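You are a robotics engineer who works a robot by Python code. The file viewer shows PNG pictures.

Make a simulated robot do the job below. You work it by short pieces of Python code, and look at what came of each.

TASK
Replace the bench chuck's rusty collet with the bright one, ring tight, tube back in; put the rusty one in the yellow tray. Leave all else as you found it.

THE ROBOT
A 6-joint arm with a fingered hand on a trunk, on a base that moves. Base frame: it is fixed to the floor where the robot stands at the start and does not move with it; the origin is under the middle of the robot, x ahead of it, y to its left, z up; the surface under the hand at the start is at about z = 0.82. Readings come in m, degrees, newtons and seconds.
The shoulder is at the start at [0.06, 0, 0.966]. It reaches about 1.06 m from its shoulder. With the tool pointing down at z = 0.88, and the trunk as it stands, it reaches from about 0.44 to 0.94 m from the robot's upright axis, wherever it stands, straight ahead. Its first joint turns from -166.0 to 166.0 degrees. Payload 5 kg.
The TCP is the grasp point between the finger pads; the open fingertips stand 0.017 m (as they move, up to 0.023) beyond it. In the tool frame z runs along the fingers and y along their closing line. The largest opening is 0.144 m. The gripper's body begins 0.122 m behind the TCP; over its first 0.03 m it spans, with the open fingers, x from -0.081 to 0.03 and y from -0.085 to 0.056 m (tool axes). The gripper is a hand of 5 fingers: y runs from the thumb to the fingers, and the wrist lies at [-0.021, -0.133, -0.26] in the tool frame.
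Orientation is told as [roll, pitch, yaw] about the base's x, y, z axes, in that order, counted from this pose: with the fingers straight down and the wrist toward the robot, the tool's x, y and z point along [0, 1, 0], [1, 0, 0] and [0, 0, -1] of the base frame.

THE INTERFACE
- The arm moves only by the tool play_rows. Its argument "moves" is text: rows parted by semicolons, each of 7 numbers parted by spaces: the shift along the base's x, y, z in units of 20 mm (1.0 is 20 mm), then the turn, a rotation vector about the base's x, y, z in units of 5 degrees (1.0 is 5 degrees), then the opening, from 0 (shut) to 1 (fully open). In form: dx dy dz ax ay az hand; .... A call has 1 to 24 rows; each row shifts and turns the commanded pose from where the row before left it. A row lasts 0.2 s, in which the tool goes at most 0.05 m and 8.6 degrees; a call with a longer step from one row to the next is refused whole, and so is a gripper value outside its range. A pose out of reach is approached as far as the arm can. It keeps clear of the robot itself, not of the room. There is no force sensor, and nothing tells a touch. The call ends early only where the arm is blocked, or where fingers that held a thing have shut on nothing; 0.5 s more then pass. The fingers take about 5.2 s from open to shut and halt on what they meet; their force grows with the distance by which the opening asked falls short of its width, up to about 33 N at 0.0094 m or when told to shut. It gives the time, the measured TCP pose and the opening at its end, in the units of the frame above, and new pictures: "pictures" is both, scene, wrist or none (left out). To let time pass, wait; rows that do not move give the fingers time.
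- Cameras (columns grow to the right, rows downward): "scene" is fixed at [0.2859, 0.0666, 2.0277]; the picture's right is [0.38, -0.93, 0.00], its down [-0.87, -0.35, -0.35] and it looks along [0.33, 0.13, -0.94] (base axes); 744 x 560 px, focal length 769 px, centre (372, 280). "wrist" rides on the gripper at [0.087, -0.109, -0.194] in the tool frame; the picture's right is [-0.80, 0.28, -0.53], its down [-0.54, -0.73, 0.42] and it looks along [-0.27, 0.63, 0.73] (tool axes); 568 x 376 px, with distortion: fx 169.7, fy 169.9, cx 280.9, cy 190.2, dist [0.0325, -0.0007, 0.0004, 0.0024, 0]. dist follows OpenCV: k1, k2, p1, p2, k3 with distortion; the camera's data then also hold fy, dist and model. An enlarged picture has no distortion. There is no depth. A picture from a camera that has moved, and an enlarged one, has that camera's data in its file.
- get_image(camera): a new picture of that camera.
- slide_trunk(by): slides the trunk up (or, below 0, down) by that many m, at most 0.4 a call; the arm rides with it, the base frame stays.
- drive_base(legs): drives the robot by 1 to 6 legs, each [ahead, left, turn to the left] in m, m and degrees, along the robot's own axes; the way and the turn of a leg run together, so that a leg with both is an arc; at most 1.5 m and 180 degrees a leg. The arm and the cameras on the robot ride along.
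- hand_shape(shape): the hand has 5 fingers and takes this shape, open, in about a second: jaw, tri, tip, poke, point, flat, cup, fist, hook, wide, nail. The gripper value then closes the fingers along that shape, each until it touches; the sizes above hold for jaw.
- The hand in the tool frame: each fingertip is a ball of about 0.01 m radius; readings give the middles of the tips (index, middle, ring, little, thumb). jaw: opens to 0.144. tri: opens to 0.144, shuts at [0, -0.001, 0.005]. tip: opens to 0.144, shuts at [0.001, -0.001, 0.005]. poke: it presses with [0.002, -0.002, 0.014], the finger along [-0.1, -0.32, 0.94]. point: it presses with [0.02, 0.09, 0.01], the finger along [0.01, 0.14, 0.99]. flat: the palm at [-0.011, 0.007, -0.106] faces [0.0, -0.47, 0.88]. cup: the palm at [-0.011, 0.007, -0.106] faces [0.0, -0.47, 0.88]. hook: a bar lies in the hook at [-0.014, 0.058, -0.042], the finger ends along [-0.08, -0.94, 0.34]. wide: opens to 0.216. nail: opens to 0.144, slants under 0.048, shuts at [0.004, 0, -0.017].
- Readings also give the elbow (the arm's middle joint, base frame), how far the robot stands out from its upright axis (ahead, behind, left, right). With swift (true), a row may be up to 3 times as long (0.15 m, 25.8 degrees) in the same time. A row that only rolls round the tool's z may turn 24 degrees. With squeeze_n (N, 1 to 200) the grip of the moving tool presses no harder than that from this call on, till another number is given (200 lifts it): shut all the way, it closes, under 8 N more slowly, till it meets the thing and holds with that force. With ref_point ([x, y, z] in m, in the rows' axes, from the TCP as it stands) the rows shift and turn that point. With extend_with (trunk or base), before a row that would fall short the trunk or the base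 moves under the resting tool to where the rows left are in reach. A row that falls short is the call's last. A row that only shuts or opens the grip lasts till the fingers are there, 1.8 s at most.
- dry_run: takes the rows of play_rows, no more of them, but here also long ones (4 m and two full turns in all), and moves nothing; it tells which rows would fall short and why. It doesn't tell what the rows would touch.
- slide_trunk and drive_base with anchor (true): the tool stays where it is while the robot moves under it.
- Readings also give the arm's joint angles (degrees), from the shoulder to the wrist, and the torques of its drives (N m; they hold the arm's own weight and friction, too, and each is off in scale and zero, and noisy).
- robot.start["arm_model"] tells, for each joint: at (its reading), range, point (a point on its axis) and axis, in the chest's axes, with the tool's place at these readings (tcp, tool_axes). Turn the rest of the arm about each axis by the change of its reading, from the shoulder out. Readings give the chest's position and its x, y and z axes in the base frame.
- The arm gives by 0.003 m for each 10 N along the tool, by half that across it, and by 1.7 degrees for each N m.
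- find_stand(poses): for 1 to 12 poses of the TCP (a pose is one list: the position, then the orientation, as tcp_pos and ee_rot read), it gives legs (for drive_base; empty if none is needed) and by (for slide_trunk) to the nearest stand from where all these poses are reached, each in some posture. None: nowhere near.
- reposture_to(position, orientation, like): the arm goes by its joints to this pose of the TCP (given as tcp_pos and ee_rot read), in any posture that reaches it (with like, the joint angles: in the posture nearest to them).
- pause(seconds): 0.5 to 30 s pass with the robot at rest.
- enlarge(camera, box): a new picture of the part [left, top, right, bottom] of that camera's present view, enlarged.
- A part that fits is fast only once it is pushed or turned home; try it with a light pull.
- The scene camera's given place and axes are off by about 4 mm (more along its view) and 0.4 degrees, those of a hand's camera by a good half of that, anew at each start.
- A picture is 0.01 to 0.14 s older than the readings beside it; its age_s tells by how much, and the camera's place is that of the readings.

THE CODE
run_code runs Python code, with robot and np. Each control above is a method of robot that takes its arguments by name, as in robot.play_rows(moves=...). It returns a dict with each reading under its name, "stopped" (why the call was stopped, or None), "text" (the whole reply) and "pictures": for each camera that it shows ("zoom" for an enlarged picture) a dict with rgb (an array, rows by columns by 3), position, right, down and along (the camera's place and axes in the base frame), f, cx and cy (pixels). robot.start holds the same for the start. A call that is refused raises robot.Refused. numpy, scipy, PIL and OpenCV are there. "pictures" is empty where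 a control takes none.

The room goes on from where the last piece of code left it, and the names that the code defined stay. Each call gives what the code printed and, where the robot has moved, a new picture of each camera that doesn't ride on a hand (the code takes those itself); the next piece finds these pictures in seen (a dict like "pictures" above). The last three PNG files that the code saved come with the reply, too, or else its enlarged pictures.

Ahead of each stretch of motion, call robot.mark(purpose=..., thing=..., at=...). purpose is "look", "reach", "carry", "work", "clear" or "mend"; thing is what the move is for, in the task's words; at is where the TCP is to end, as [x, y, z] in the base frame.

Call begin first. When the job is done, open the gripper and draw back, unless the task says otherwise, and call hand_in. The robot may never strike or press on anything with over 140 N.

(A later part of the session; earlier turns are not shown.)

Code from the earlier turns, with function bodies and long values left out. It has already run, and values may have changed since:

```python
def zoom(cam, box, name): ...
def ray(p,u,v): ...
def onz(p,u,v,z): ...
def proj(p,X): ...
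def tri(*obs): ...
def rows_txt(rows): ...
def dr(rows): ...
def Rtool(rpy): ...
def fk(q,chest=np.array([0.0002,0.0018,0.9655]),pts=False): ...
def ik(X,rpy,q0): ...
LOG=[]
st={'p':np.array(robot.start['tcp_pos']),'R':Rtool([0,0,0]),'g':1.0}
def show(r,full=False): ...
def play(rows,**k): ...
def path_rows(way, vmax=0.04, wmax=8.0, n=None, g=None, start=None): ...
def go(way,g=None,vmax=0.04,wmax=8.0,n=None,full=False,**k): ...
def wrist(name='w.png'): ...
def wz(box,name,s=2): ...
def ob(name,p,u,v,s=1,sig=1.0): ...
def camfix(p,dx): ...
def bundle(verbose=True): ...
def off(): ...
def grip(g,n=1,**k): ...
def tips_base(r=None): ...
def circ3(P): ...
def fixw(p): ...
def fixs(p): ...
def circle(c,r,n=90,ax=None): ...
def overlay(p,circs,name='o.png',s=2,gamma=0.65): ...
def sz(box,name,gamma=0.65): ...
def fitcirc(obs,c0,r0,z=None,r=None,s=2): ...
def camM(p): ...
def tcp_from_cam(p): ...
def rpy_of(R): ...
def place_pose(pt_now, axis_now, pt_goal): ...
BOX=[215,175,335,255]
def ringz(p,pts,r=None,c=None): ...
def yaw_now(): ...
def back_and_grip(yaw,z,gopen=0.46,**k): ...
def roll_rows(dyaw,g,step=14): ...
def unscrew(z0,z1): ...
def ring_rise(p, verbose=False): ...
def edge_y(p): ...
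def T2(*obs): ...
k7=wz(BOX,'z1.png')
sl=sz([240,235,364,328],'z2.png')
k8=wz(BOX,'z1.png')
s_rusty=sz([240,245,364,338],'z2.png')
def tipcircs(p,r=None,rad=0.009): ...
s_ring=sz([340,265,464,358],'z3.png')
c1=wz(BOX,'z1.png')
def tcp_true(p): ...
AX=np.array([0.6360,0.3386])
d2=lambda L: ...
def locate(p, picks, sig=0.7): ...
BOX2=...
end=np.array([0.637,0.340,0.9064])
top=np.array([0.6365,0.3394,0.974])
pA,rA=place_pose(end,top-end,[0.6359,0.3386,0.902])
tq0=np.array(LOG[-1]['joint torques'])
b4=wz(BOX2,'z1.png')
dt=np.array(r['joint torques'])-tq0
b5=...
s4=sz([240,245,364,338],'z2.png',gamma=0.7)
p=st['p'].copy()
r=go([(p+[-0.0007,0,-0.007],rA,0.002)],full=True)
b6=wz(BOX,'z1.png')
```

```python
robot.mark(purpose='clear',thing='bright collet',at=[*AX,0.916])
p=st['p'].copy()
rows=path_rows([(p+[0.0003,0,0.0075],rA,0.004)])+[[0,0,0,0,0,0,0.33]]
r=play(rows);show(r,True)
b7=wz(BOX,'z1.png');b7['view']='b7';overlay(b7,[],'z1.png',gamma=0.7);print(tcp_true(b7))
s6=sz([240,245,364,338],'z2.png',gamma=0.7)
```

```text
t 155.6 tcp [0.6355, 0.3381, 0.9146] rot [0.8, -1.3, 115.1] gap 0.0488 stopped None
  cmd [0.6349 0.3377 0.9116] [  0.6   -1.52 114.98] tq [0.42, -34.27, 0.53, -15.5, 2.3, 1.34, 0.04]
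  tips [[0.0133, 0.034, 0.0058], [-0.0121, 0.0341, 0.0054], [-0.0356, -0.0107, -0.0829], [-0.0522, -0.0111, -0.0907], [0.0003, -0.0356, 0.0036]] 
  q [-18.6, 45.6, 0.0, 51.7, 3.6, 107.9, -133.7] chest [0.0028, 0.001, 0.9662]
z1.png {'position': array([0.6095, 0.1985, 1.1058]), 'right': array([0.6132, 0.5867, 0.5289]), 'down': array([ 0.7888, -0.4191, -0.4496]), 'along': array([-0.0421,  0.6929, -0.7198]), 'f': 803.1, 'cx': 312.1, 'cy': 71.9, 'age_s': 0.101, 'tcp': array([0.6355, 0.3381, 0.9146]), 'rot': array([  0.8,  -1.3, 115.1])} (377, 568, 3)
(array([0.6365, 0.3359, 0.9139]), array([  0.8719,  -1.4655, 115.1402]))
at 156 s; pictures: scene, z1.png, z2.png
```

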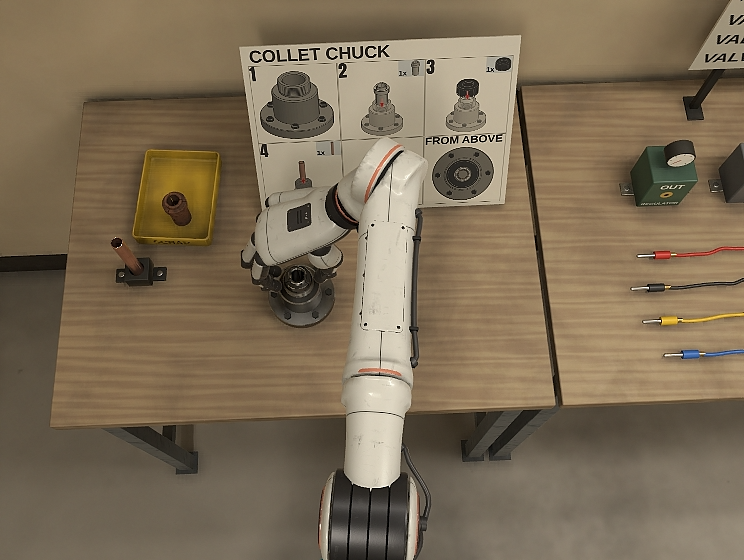

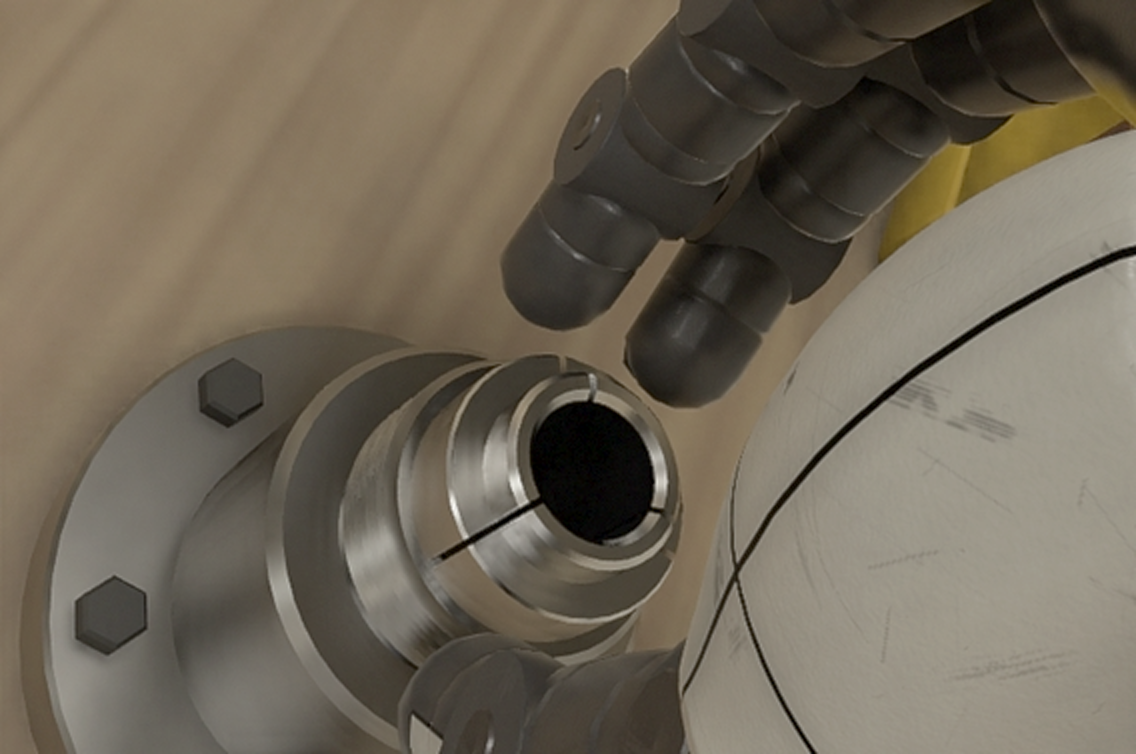

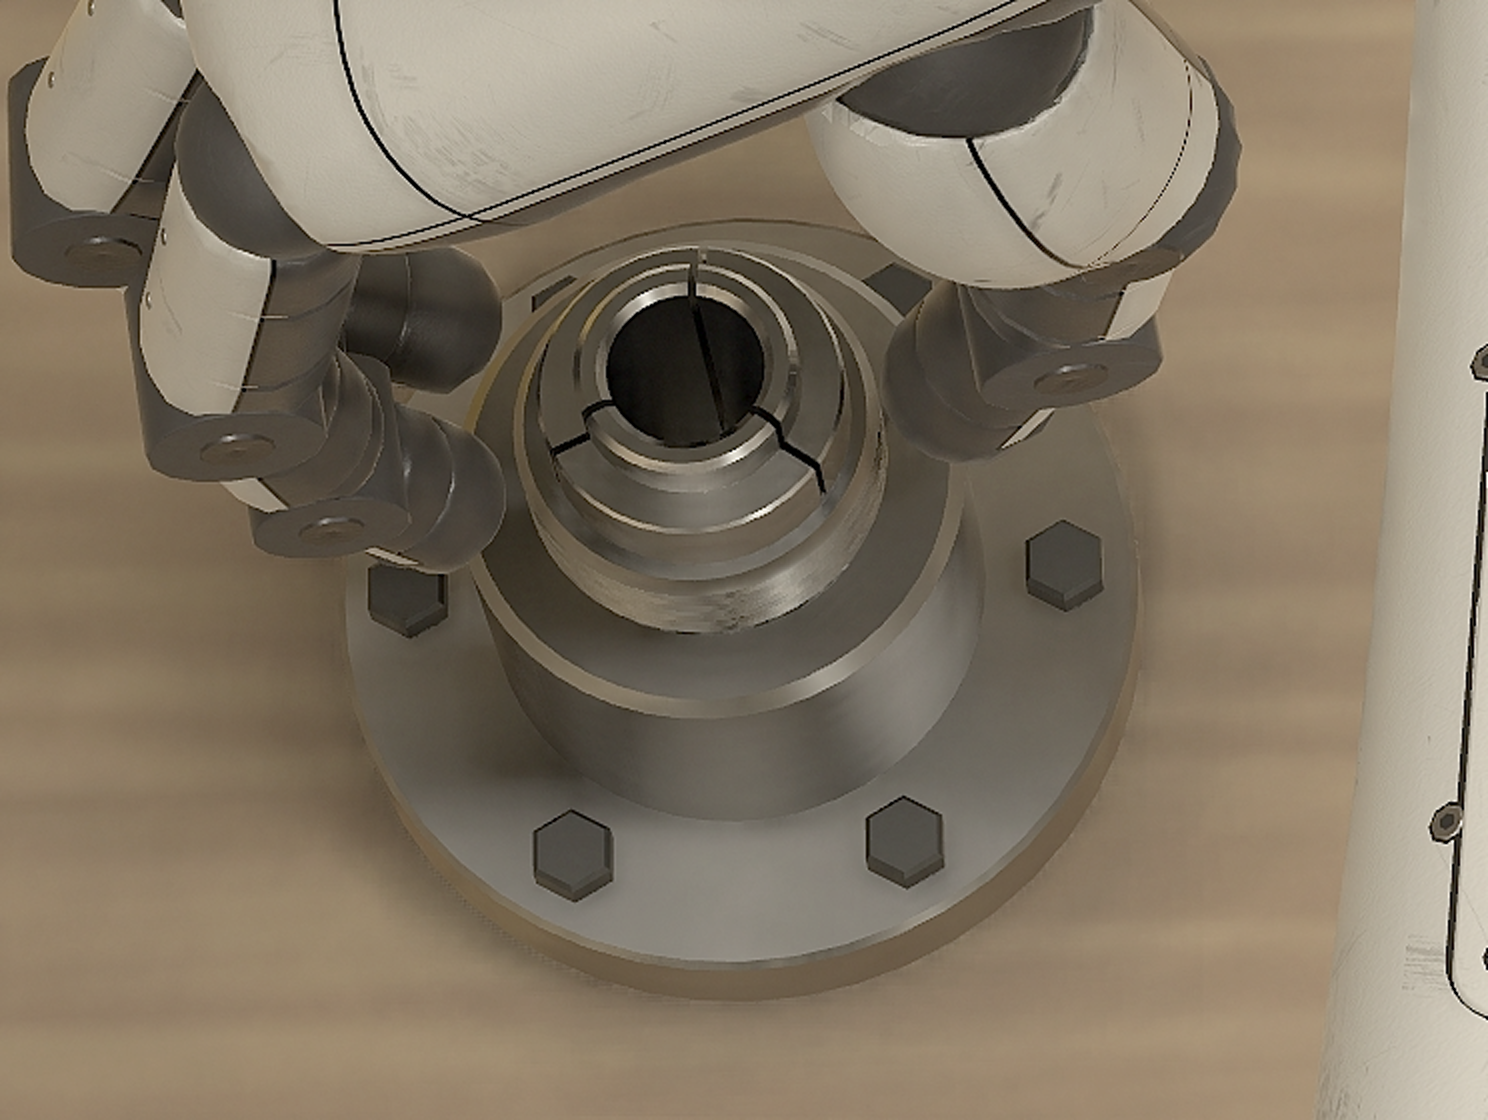

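```python
t,rr=locate(b7,dict(LL=(235,388),LR=(115,611)))
print('bright seated',fitcirc([(s6,[(607,374),(630,318),(685,295),(741,318),(765,369),(742,423),(687,446),(630,425)]),(b7,[(530,455),(542,420),(582,401),(628,423),(654,480),(642,523),(603,542),(555,513)])],[0.636,0.339,0.92],0.01))
rp=fitcirc([(s_ring,[(581,568),(615,490),(694,460),(775,491),(807,568),(775,645),(694,676),(614,645)])],[0.66,0.18,0.85],0.015,z=0.8503);print('ring',rp)
print('ring k8',fitcirc([(k8,[(523,450),(545,385),(603,358),(670,385),(709,480),(690,545),(633,574),(560,537)])],[0.66,0.18,0.85],0.015,z=0.8503),tcp_true(k8))
st['p']=t.copy();st['R']=Rtool([0.8,-1.45,115.1])
RP2=np.array([0.6608,0.1790]);RR=[0,0,105]
robot.mark(purpose='reach',thing='ring',at=[*RP2,0.8405])
rows=path_rows([(t+[0,0,0.032],[0,0,115],0.013),([0.648,0.255,0.945],[0,0,110]),([0.659,0.188,0.905],RR),([*RP2,0.876],RR,0.016)],vmax=0.028,g=0.5)
d=dr(rows+[[0,0,-1.8,0,0,0,0.5]])
if 'every row' in d['text']:
    r=play(rows);show(r,True)
    g0=wz(BOX,'z1.png');g0['view']='g0';overlay(g0,[([*RP2,0.8503],0.0152)],'z1.png',gamma=0.6);print(tcp_true(g0))
```

```text
locate chi2 4.7 [ 0.0007 -0.0008  0.0004  0.001   0.0009  0.0001]
  true tcp (array([0.6362, 0.3371, 0.9145]), array([  0.8545,  -1.537 , 115.1445])) read [0.6355 0.3381 0.9146] cmd [0.6349 0.3377 0.9116]
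bright seated (array([0.636 , 0.3382, 0.9164, 0.0103]), 0.0002)
ring (array([0.6604, 0.1778, 0.8503, 0.0153]), 9e-05)
ring k8 (array([0.6611, 0.1759, 0.8503, 0.0152]), 0.0002) (array([0.6619, 0.1775, 0.8382]), array([-0.0652,  0.1476, 89.9678]))
every row is in reach
fingertips at the last pose, as now bent (base frame): [[0.639, 0.21, 0.833], [0.663, 0.217, 0.833], [0.697, 0.18, 0.922], [0.713, 0.184, 0.929], [0.67, 0.146, 0.835]]
t 158.5 tcp [0.6605, 0.1787, 0.8751] rot [-0.1, 0.0, 105.3] gap 0.07 stopped None
  cmd [0.6608 0.179  0.876 ] [  0.   0. 105.] tq [1.05, -31.53, 1.01, -14.63, 2.22, 1.36, -0.07]
  tips [[0.0125, 0.0457, 0.0058], [-0.0122, 0.0457, 0.0059], [-0.0359, -0.0097, -0.0791], [-0.0519, -0.0119, -0.0876], [-0.0001, -0.0472, 0.004]] 
  q [-4.9, 38.7, 0.0, 68.0, 6.1, 99.4, -138.8] chest [0.0028, 0.0005, 0.9662]
z1.png {'position': array([0.6072, 0.0515, 1.0683]), 'right': array([0.6933, 0.4837, 0.5343]), 'down': array([ 0.7146, -0.5577, -0.4222]), 'along': array([ 0.0937,  0.6745, -0.7323]), 'f': 803.1, 'cx': 312.1, 'cy': 71.9, 'age_s': 0.122, 'tcp': array([0.6605, 0.1787, 0.8751]), 'rot': array([ -0.1,   0. , 105.3])} (377, 568, 3)
(array([0.6617, 0.1782, 0.8748]), array([ -0.0315,   0.0333, 105.248 ]))
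at 158 s; pictures: scene, z1.png
```

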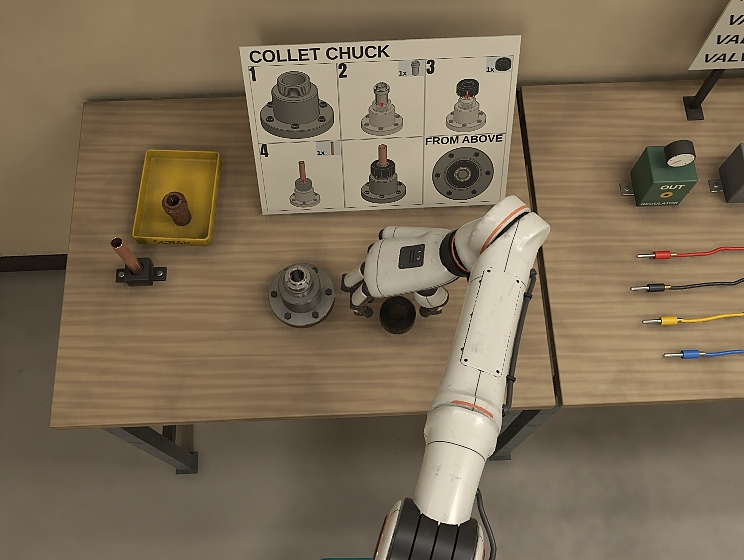

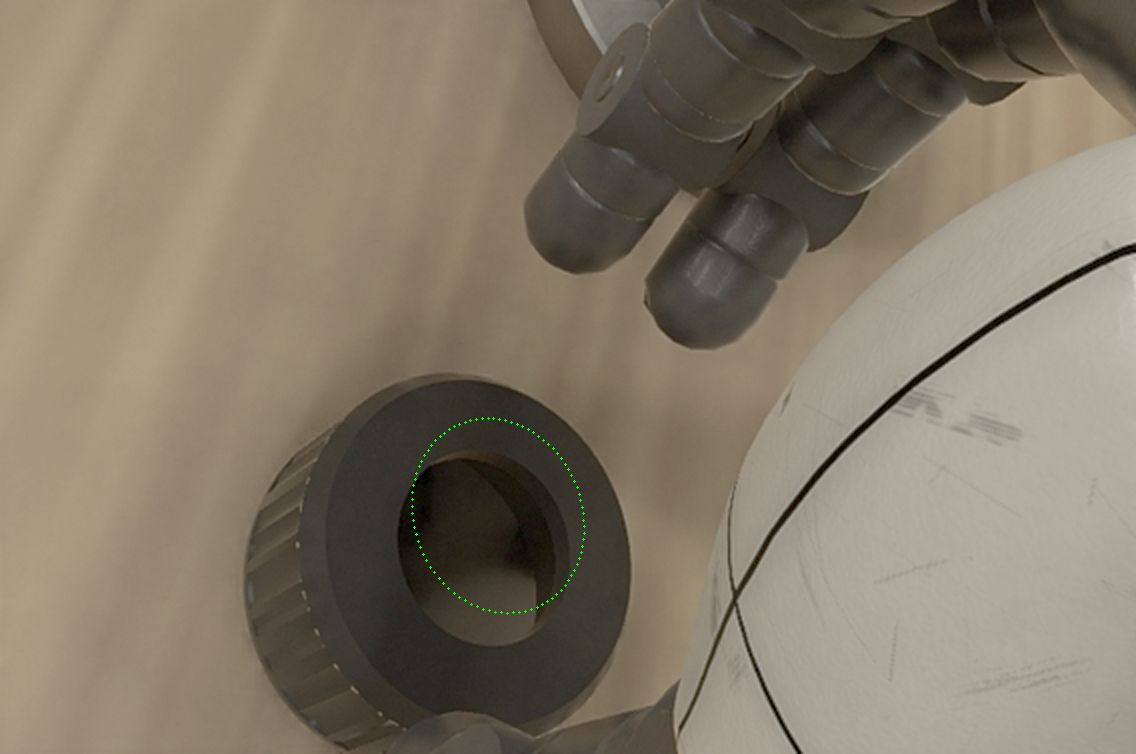

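```python
g1=wz(BOX,'z1.png');g1['view']='g1';overlay(g1,[([*RP2,0.8503],0.0152),([*RP2,0.821],0.029)]+tipcircs(g1),'z1.png',gamma=0.6);print(tcp_true(g1))
s7=sz([340,265,464,358],'z2.png');overlay(s7,[([*RP2,0.8503],0.0152),([*RP2,0.821],0.029)]+tipcircs(s7),'z2.png')
hp=[(398,535),(418,475),(472,450),(535,477),(570,555),(552,618),(497,647),(432,617)]
print(fitcirc([(g0,hp)],[0.66,0.18,0.85],0.015,z=0.8503))
print(fitcirc([(g0,hp),(s_ring,[(581,568),(615,490),(694,460),(775,491),(807,568),(775,645),(694,676),(614,645)])],[0.66,0.18,0.85],0.015))
```

```text
z1.png {'position': array([0.6072, 0.0515, 1.0683]), 'right': array([0.6933, 0.4837, 0.5343]), 'down': array([ 0.7146, -0.5577, -0.4222]), 'along': array([ 0.0937,  0.6745, -0.7323]), 'f': 803.1, 'cx': 312.1, 'cy': 71.9, 'age_s': 0.122, 'tcp': array([0.6605, 0.1787, 0.8751]), 'rot': array([ -0.1,   0. , 105.3])} (377, 568, 3)
(array([0.6617, 0.1782, 0.8748]), array([ -0.0315,   0.0333, 105.248 ]))
(array([0.6622, 0.1733, 0.8503, 0.015 ]), 0.00019)
(array([0.6641, 0.1788, 0.8403, 0.0155]), 0.00041)
at 158 s; pictures: z1.png, z2.png
```

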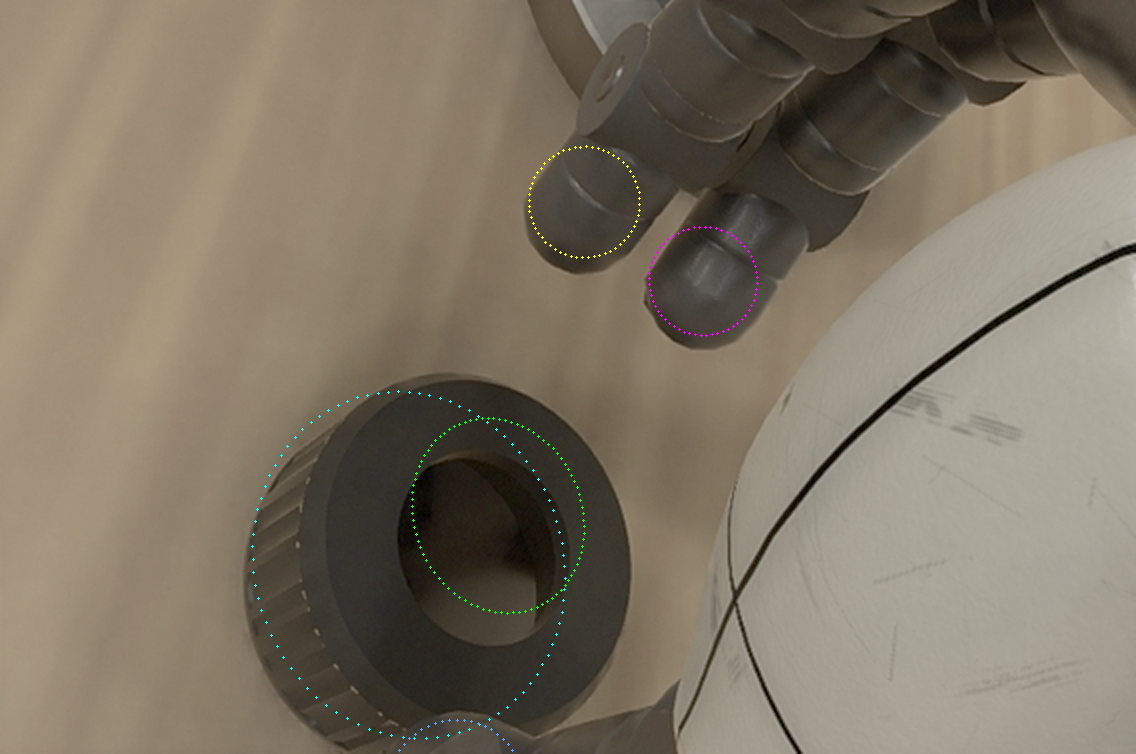

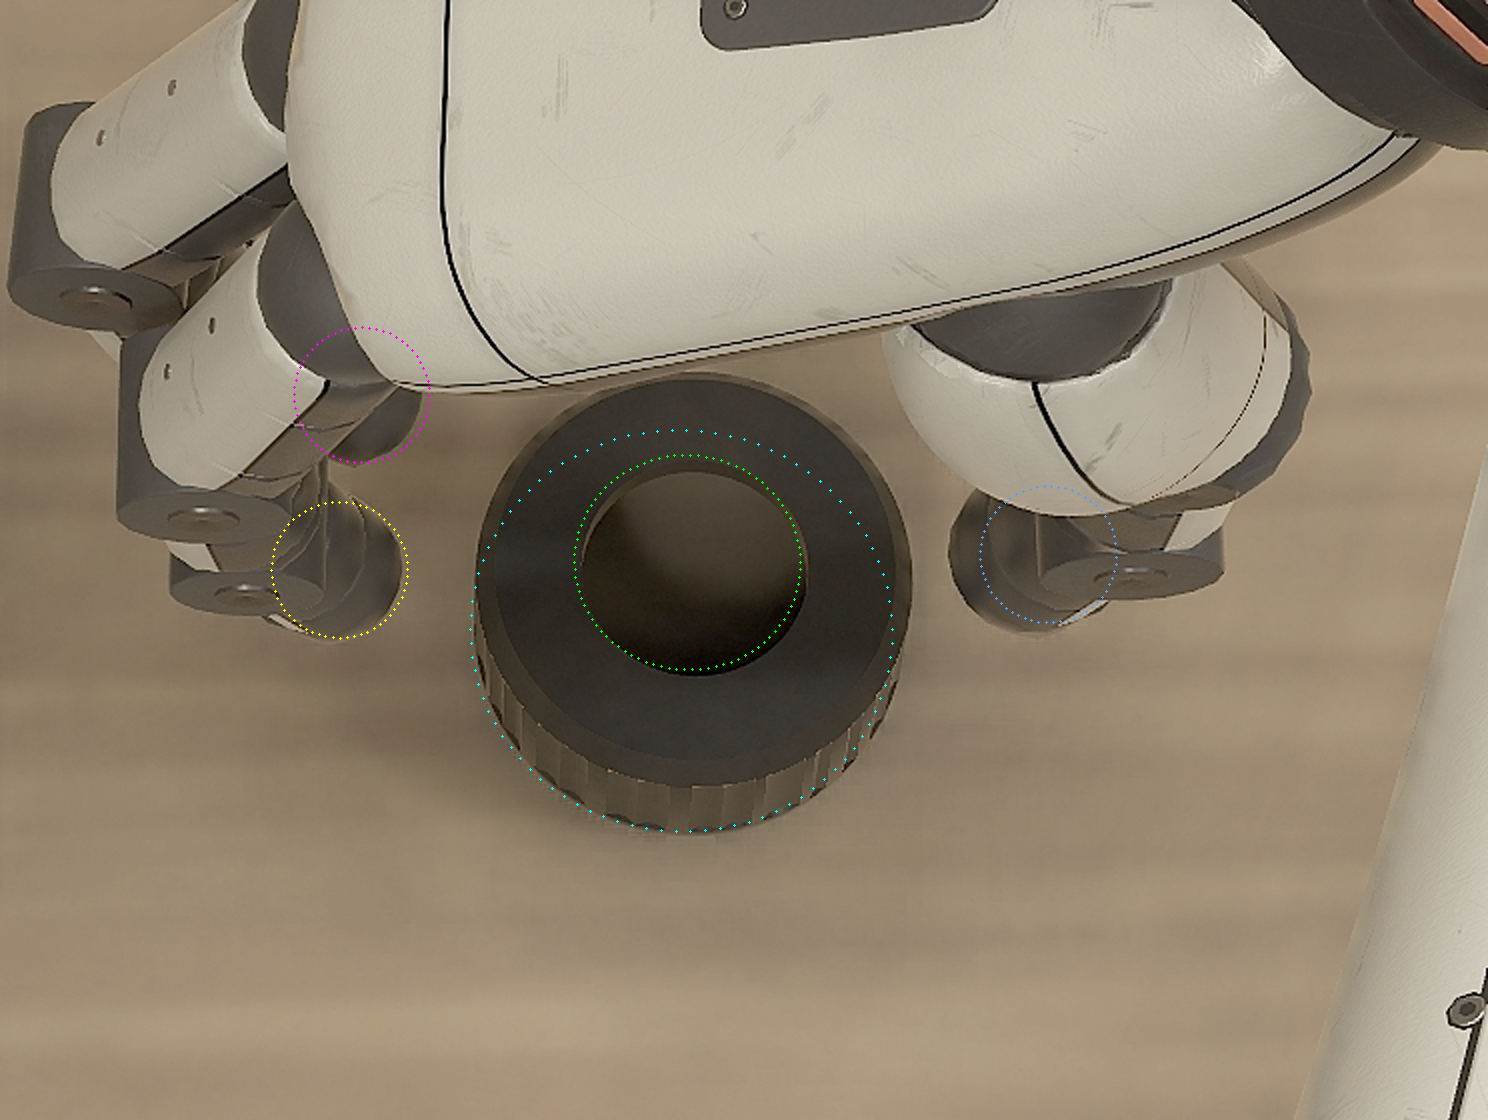

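```python
p=st['p']+[0.0006,-0.0026,-0.0345]
rows=path_rows([(p,RR)],vmax=0.011,g=0.46)+[[0,0,0,0,0,0,0.46],[0,0,0,0,0,0,0]]
r=play(rows,squeeze_n=200);show(r,True);print(circ3(tips_base()))
g2=wz(BOX,'z3.png');g2['view']='g2';overlay(g2,[],'z3.png',gamma=0.6)
assert 0.042<r['finger_gap']<0.052
robot.mark(purpose='carry',thing='ring',at=[*AX,0.913])
RS=[0,0,120]
rows=path_rows([(p+[0,0,0.015],RR,0.008),([0.658,0.195,0.925],[0,0,108]),([0.648,0.26,0.955],[0,0,114]),([0.637,0.33,0.955],RS),([0.6358,0.339,0.944],RS,0.008)],vmax=0.026)
r=play(rows);show(r,True)
g3=wz(BOX,'z1.png');g3['view']='g3';overlay(g3,[],'z1.png',gamma=0.55);print(tcp_true(g3))
s8=sz([250,240,343,310],'z2.png',gamma=0.6)
```

```text
t 162.0 tcp [0.6617, 0.1792, 0.84] rot [-0.1, 0.1, 105.3] gap 0.0464 stopped None
  cmd [0.6614 0.1764 0.8415] [  0.   0. 105.] tq [0.42, -32.33, 0.27, -15.26, 2.29, 1.5, 0.09]
  tips [[0.0141, 0.033, 0.0059], [-0.0137, 0.0332, 0.0054], [-0.0356, -0.0062, -0.0914], [-0.0519, -0.0079, -0.0997], [0.0002, -0.0368, 0.0047]] 
  q [-4.9, 40.4, 0.0, 70.2, 8.2, 95.2, -139.4] chest [0.0028, 0.0005, 0.9662]
(array([0.6619, 0.1788]), np.float64(0.03633199530608746))
z3.png {'position': array([0.6062, 0.0521, 1.0349]), 'right': array([0.6937, 0.4852, 0.5324]), 'down': array([ 0.7143, -0.5585, -0.4217]), 'along': array([ 0.0927,  0.6728, -0.7339]), 'f': 803.1, 'cx': 312.1, 'cy': 71.9, 'age_s': 0.124, 'tcp': array([0.6617, 0.1792, 0.84  ]), 'rot': array([ -0.1,   0.1, 105.3])} (377, 568, 3)
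t 165.8 tcp [0.6347, 0.3411, 0.9422] rot [-0.1, -0.3, 120.1] gap 0.0456 stopped None
  cmd [0.6358 0.339  0.944 ] [  0.   0. 120.] tq [0.36, -35.83, 0.02, -15.81, 2.66, 1.62, 0.0]
  tips [[0.0132, 0.0338, 0.0064], [-0.0137, 0.0332, 0.0054], [-0.0361, -0.0062, -0.0927], [-0.0529, -0.0077, -0.0999], [0.0002, -0.0368, 0.0047]] 
  q [-19.5, 47.9, 0.0, 43.3, -2.6, 117.3, -138.7] chest [0.0029, 0.0011, 0.9662]
z1.png {'position': array([0.6176, 0.2019, 1.1355]), 'right': array([0.5471, 0.6441, 0.5346]), 'down': array([ 0.8326, -0.3532, -0.4267]), 'along': array([-0.0861,  0.6785, -0.7296]), 'f': 803.1, 'cx': 312.1, 'cy': 71.9, 'age_s': 0.107, 'tcp': array([0.6347, 0.3411, 0.9422]), 'rot': array([ -0.1,  -0.3, 120.1])} (377, 568, 3)
(array([0.6368, 0.339 , 0.9425]), array([  0.0514,  -0.2539, 120.1851]))
at 166 s; pictures: scene, z3.png, z1.png, z2.png
```

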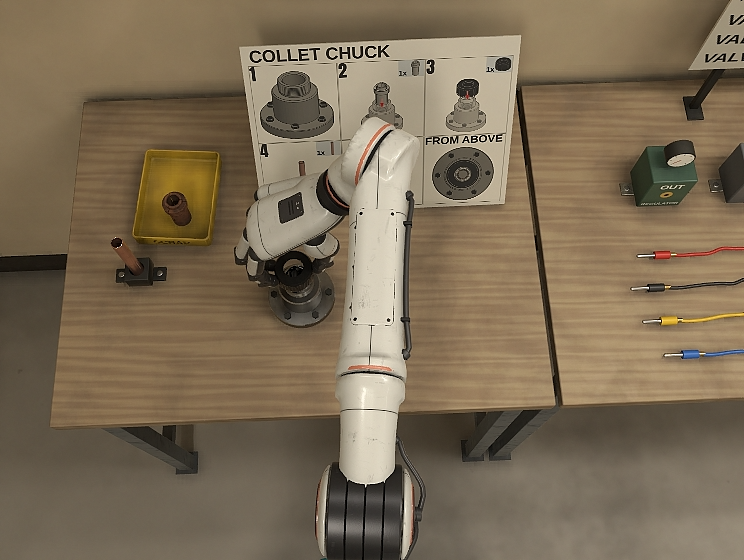

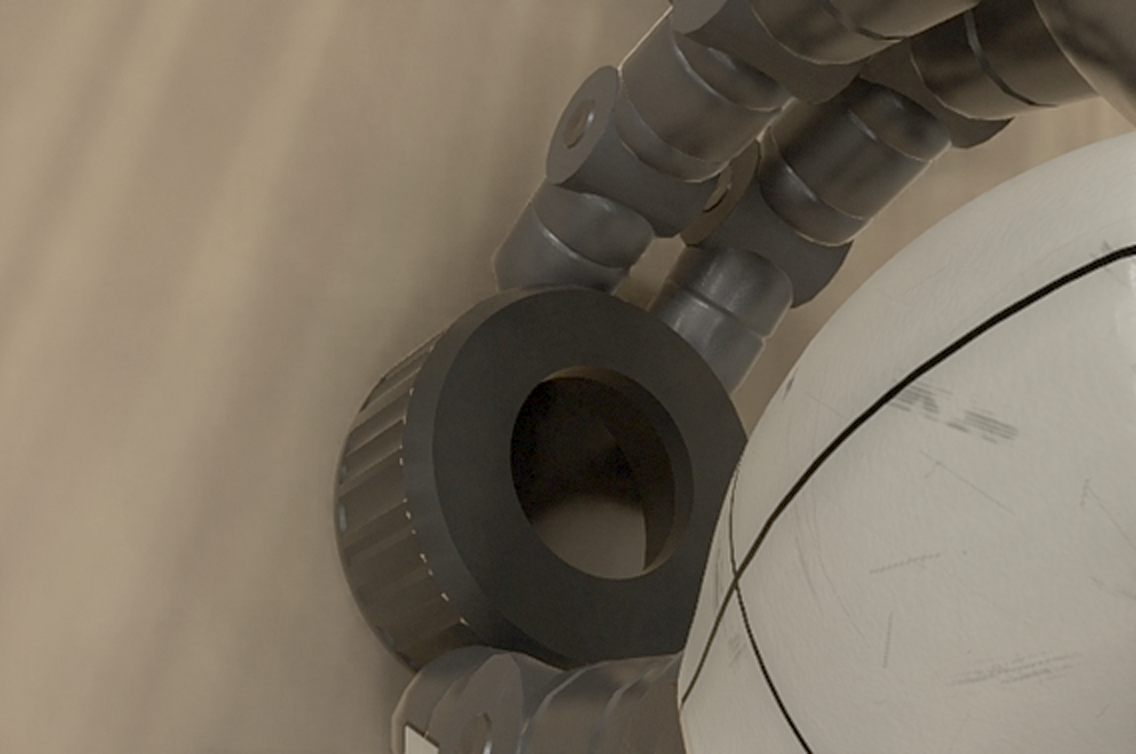

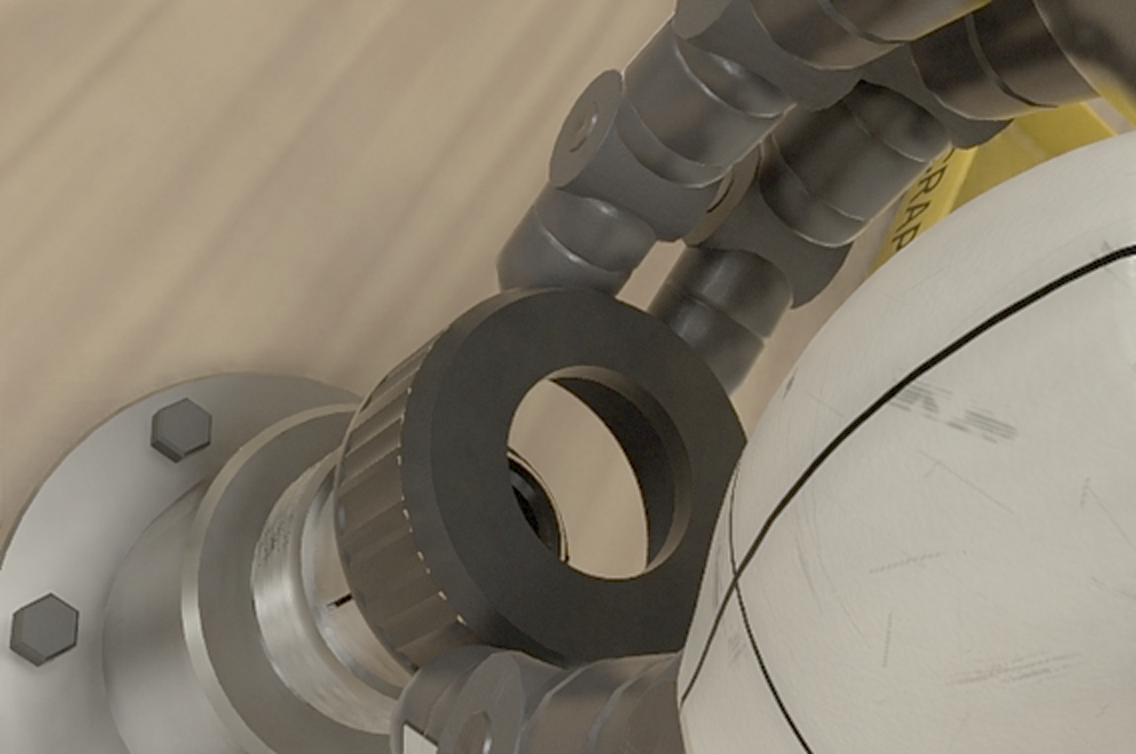

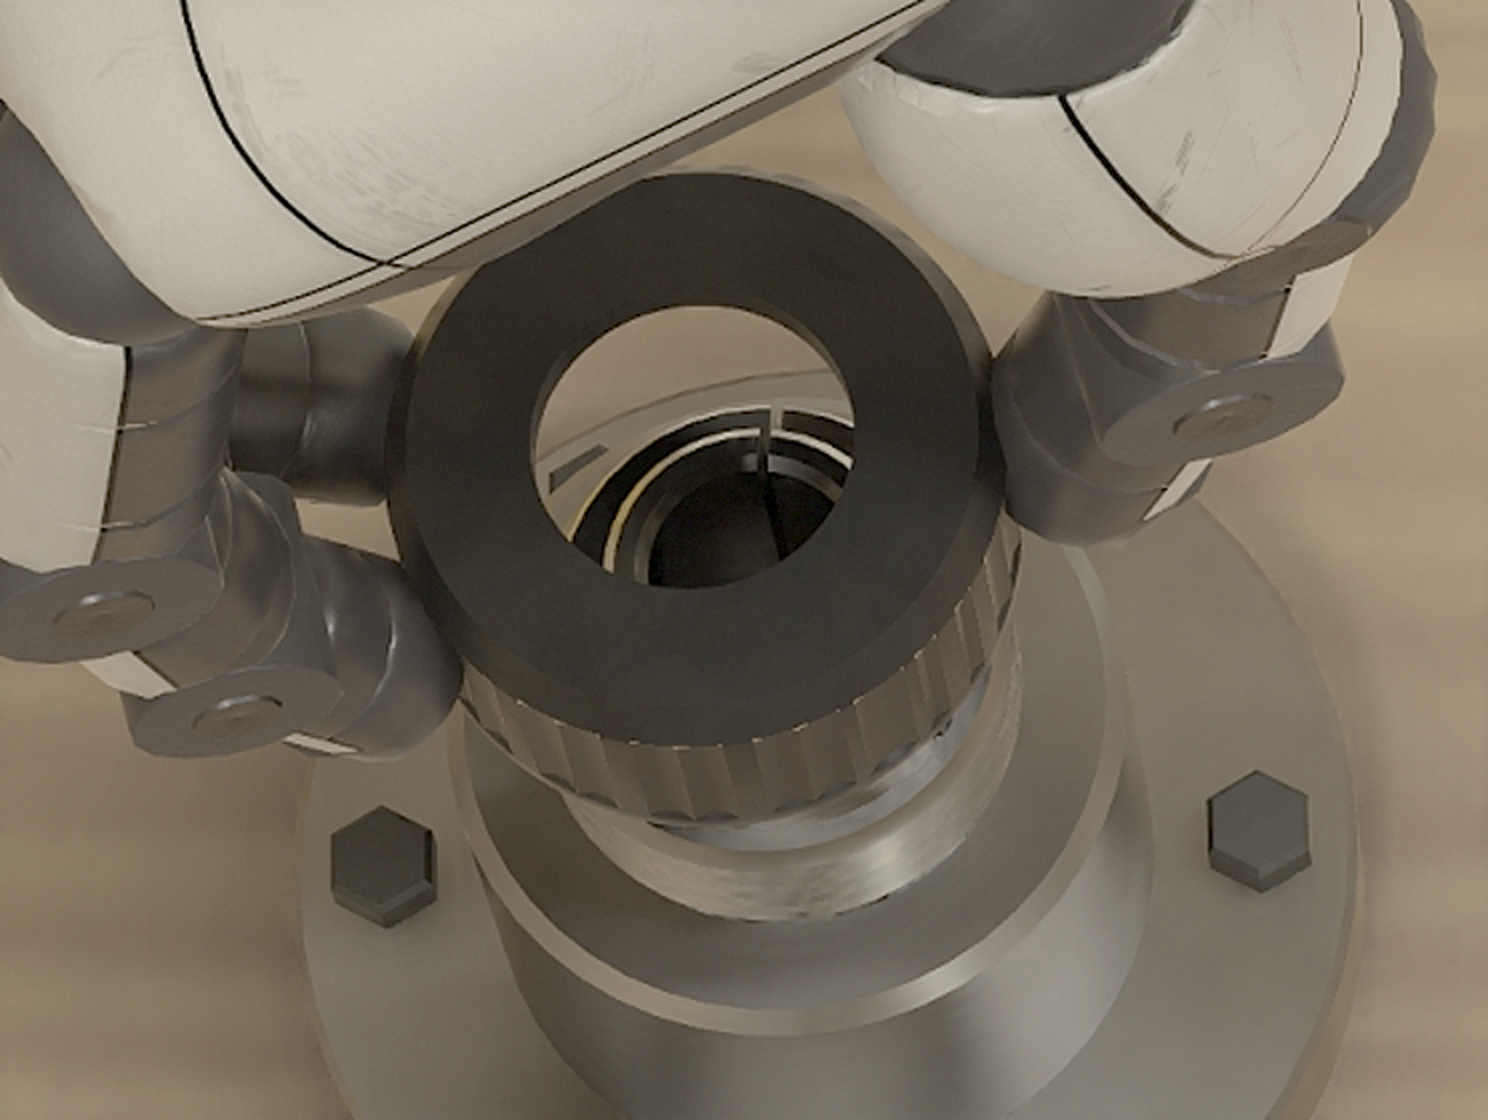

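```python
t,rr=locate(g3,dict(LL=(184,426),LR=(48,626)))
print('hole',fitcirc([(s8,[(529,440),(548,515),(600,568),(690,591),(780,565),(835,510),(855,440)]),(g3,[(507,450),(528,390),(585,365),(652,393),(692,485),(673,552),(617,580),(545,543)])],[0.636,0.339,0.95],0.015))
print('knurl top',fitcirc([(s8,[(468,660),(520,702),(600,737),(683,747),(780,733),(858,697),(935,635),(985,560)]),(g3,[(400,460),(402,430),(403,497),(413,540),(443,595),(462,618),(418,368)])],[0.636,0.339,0.95],0.029))
print('bottom',fitcirc([(s8,[(465,705),(530,772),(610,813),(700,828),(800,815),(900,768),(980,685),(1018,590)]),(g3,[(334,500),(343,440),(368,393),(343,570),(370,628),(405,668)])],[0.636,0.339,0.92],0.029))
print('ref k7 hole',fitcirc([(sl,[(531,340),(546,395),(585,435),(655,452),(722,432),(764,390),(779,335)]),(k7,[(526,445),(547,384),(603,359),(671,387),(711,480),(692,548),(636,576),(563,538)])],[0.636,0.339,0.95],0.015))
print('ref k7 bottom',fitcirc([(sl,[(500,555),(550,600),(620,629),(680,633),(750,621),(830,573),(880,515)]),(k7,[(349,490),(358,430),(383,385),(358,570),(385,630),(415,660)])],[0.634,0.34,0.94],0.03),tcp_true(k7))
```

```text
locate chi2 12.4 [ 0.0009 -0.0014  0.0006  0.0018  0.0013  0.0003]
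  true tcp (array([0.636 , 0.3408, 0.9433]), array([  0.0378,  -0.3792, 120.1936])) read [0.6347 0.3411 0.9422] cmd [0.6358 0.339  0.944 ]
hole (array([0.6361, 0.3414, 0.9479, 0.0155]), 0.00012)
knurl top (array([0.6361, 0.3415, 0.9429, 0.0295]), 0.00013)
bottom (array([0.636 , 0.3413, 0.9209, 0.0293]), 8e-05)
ref k7 hole (array([0.6369, 0.3376, 0.9673, 0.0154]), 0.00014)
ref k7 bottom (array([0.6367, 0.3368, 0.94  , 0.0287]), 0.00025) (array([0.6361, 0.3371, 0.958 ]), array([ -0.1714,  -0.1264, 119.9794]))
at 166 s; pictures: none, as the robot has not moved
```

```python
st['p']=np.array([0.6360,0.3410,0.9430])
PA=np.array([0.6360,0.3383])
tq0=np.array(LOG[-1]['joint torques'])
r=go([([*PA,0.936],RS,0.003),([*PA,0.925],RS,0.004),([*PA,0.9158],RS,0.002)],full=True);print(np.array(r['joint torques'])-tq0)
g4=wz(BOX,'z1.png');g4['view']='g4';overlay(g4,[],'z1.png',gamma=0.55);print(tcp_true(g4))
s9=sz([240,245,364,338],'z2.png',gamma=0.65)
```

```text
t 168.4 tcp [0.6348, 0.339, 0.9163] rot [0.0, -0.3, 120.1] gap 0.0456 stopped None
  cmd [0.636  0.3383 0.9158] [  0.   0. 120.] tq [1.89, -34.88, 0.81, -14.91, 1.68, 1.33, 0.02]
  tips [[0.0132, 0.0338, 0.0064], [-0.013, 0.034, 0.0053], [-0.0361, -0.0062, -0.0927], [-0.0529, -0.0077, -0.0999], [0.0005, -0.0367, 0.0039]] 
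  q [-19.3, 47.5, 0.0, 47.8, -0.4, 112.8, -138.9] chest [0.0028, 0.0012, 0.9663]
[ 1.53  0.95  0.79  0.9  -0.98 -0.29  0.02]
z1.png {'position': array([0.618 , 0.2   , 1.1089]), 'right': array([0.5463, 0.6443, 0.5352]), 'down': array([ 0.8332, -0.3523, -0.4262]), 'along': array([-0.086 ,  0.6787, -0.7293]), 'f': 803.1, 'cx': 312.1, 'cy': 71.9, 'age_s': 0.096, 'tcp': array([0.6348, 0.339 , 0.9163]), 'rot': array([  0. ,  -0.3, 120.1])} (377, 568, 3)
(array([0.6373, 0.3372, 0.9159]), array([  0.0029,  -0.2534, 120.2283]))
at 168 s; pictures: scene, z1.png, z2.png
```

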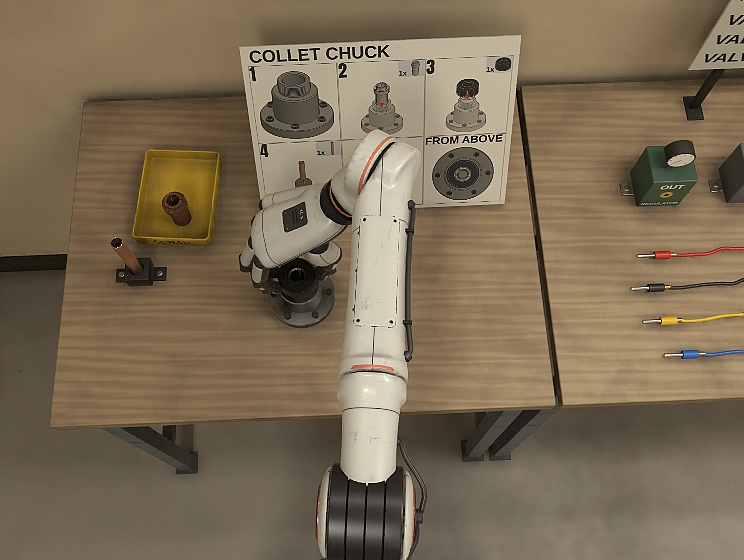

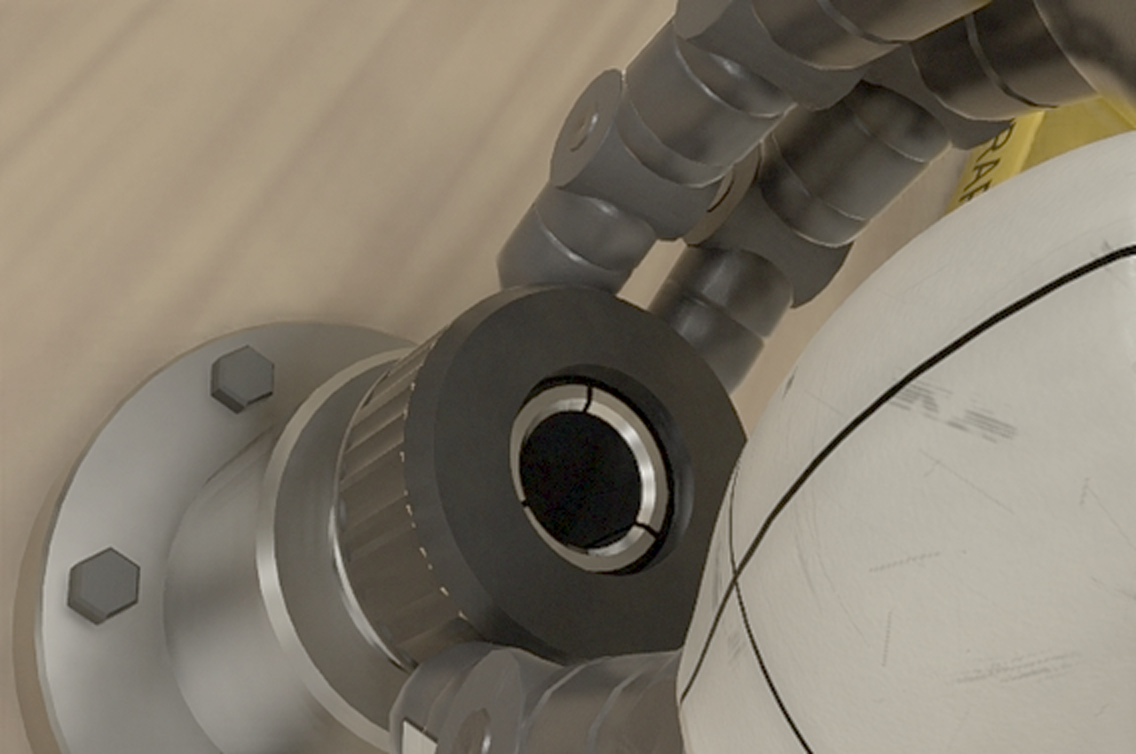

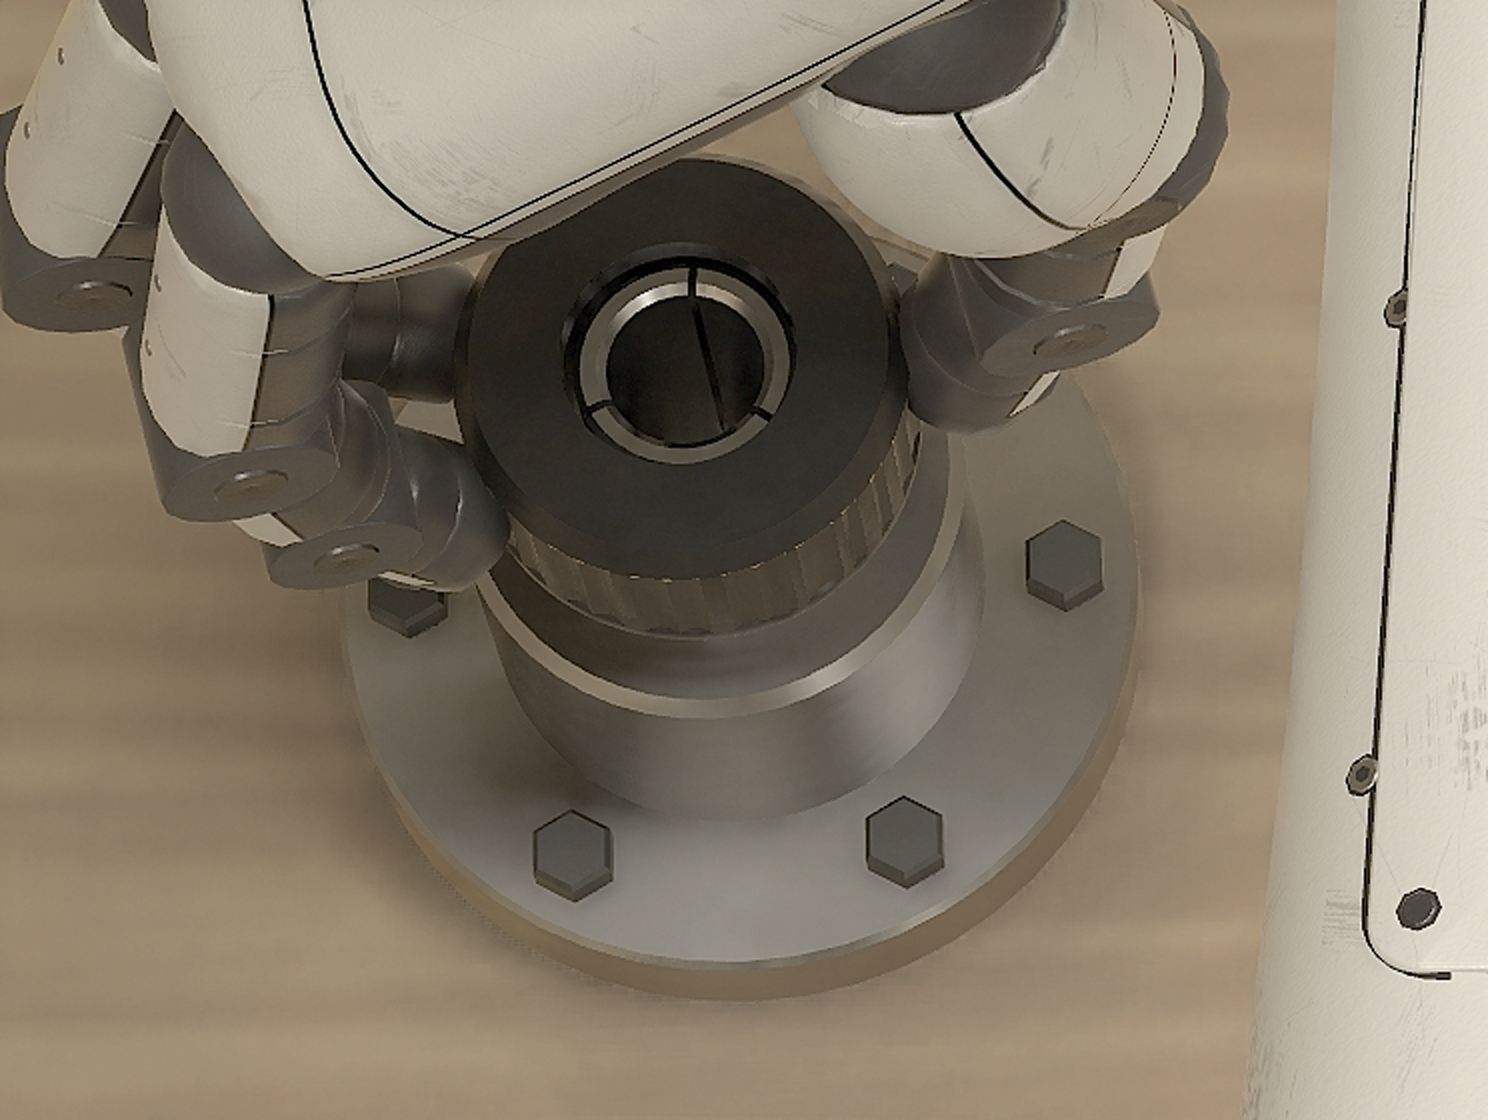

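```python
robot.mark(purpose='work',thing='ring',at=[*AX,0.913])
PA=np.array([0.6360,0.3379])
r=go([([*PA,0.9138],[0,0,116],0.002),([*PA,0.9128],[0,0,-60])],wmax=8.3,n=24,full=True);print(circ3(tips_base()))
g5=wz(BOX,'z1.png');g5['view']='g5';overlay(g5,[],'z1.png',gamma=0.55)
def regrip_cw(dz=0.0):
    rows=[[0,0,0,0,0,0,0.46],[0,0,dz/0.02,0,0,6/5,0.46]]+[[0,0,0,0,0,14/5,0.46]]*12+[[0,0,0,0,0,6/5,0.46]]+[[0,0,0,0,0,0,0]]
    r=play(rows);show(r);assert r['stopped'] is None;return r
r=regrip_cw()
s10=sz([240,245,364,338],'z2.png',gamma=0.65)
```

```text
t 173.6 tcp [0.6341, 0.3378, 0.9151] rot [0.2, -0.3, -60.0] gap 0.0461 stopped None
  cmd [0.636  0.3379 0.9128] [  0.   0. -60.] tq [1.58, -28.72, 0.32, -12.83, -2.29, -0.28, -0.18]
  tips [[0.0115, 0.0336, 0.0058], [-0.0131, 0.0331, 0.0048], [-0.0361, -0.0062, -0.0927], [-0.0529, -0.0077, -0.0999], [-0.0003, -0.0376, 0.0047]] 
  q [-42.1, 37.9, 0.0, 63.8, -69.9, 106.2, 73.2] chest [0.0024, 0.0015, 0.9663]
(array([0.6335, 0.3387]), np.float64(0.03654676665881427))
z1.png {'position': array([0.6564, 0.4756, 1.1089]), 'right': array([-0.5488, -0.6441,  0.533 ]), 'down': array([-0.8317,  0.3556, -0.4265]), 'along': array([ 0.0852, -0.6773, -0.7307]), 'f': 803.1, 'cx': 312.1, 'cy': 71.9, 'age_s': 0.125, 'tcp': array([0.6341, 0.3378, 0.9151]), 'rot': array([  0.2,  -0.3, -60. ])} (377, 568, 3)
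t 179.5 tcp [0.6356, 0.3379, 0.9131] rot [-0.2, 0.2, 120.1] gap 0.0482 stopped None
  cmd [0.636  0.3379 0.9128] [  0.   0. 120.] tq [1.24, -34.83, 0.8, -15.54, 2.03, 1.16, 0.02]
at 180 s; pictures: scene, z1.png, z2.png
```

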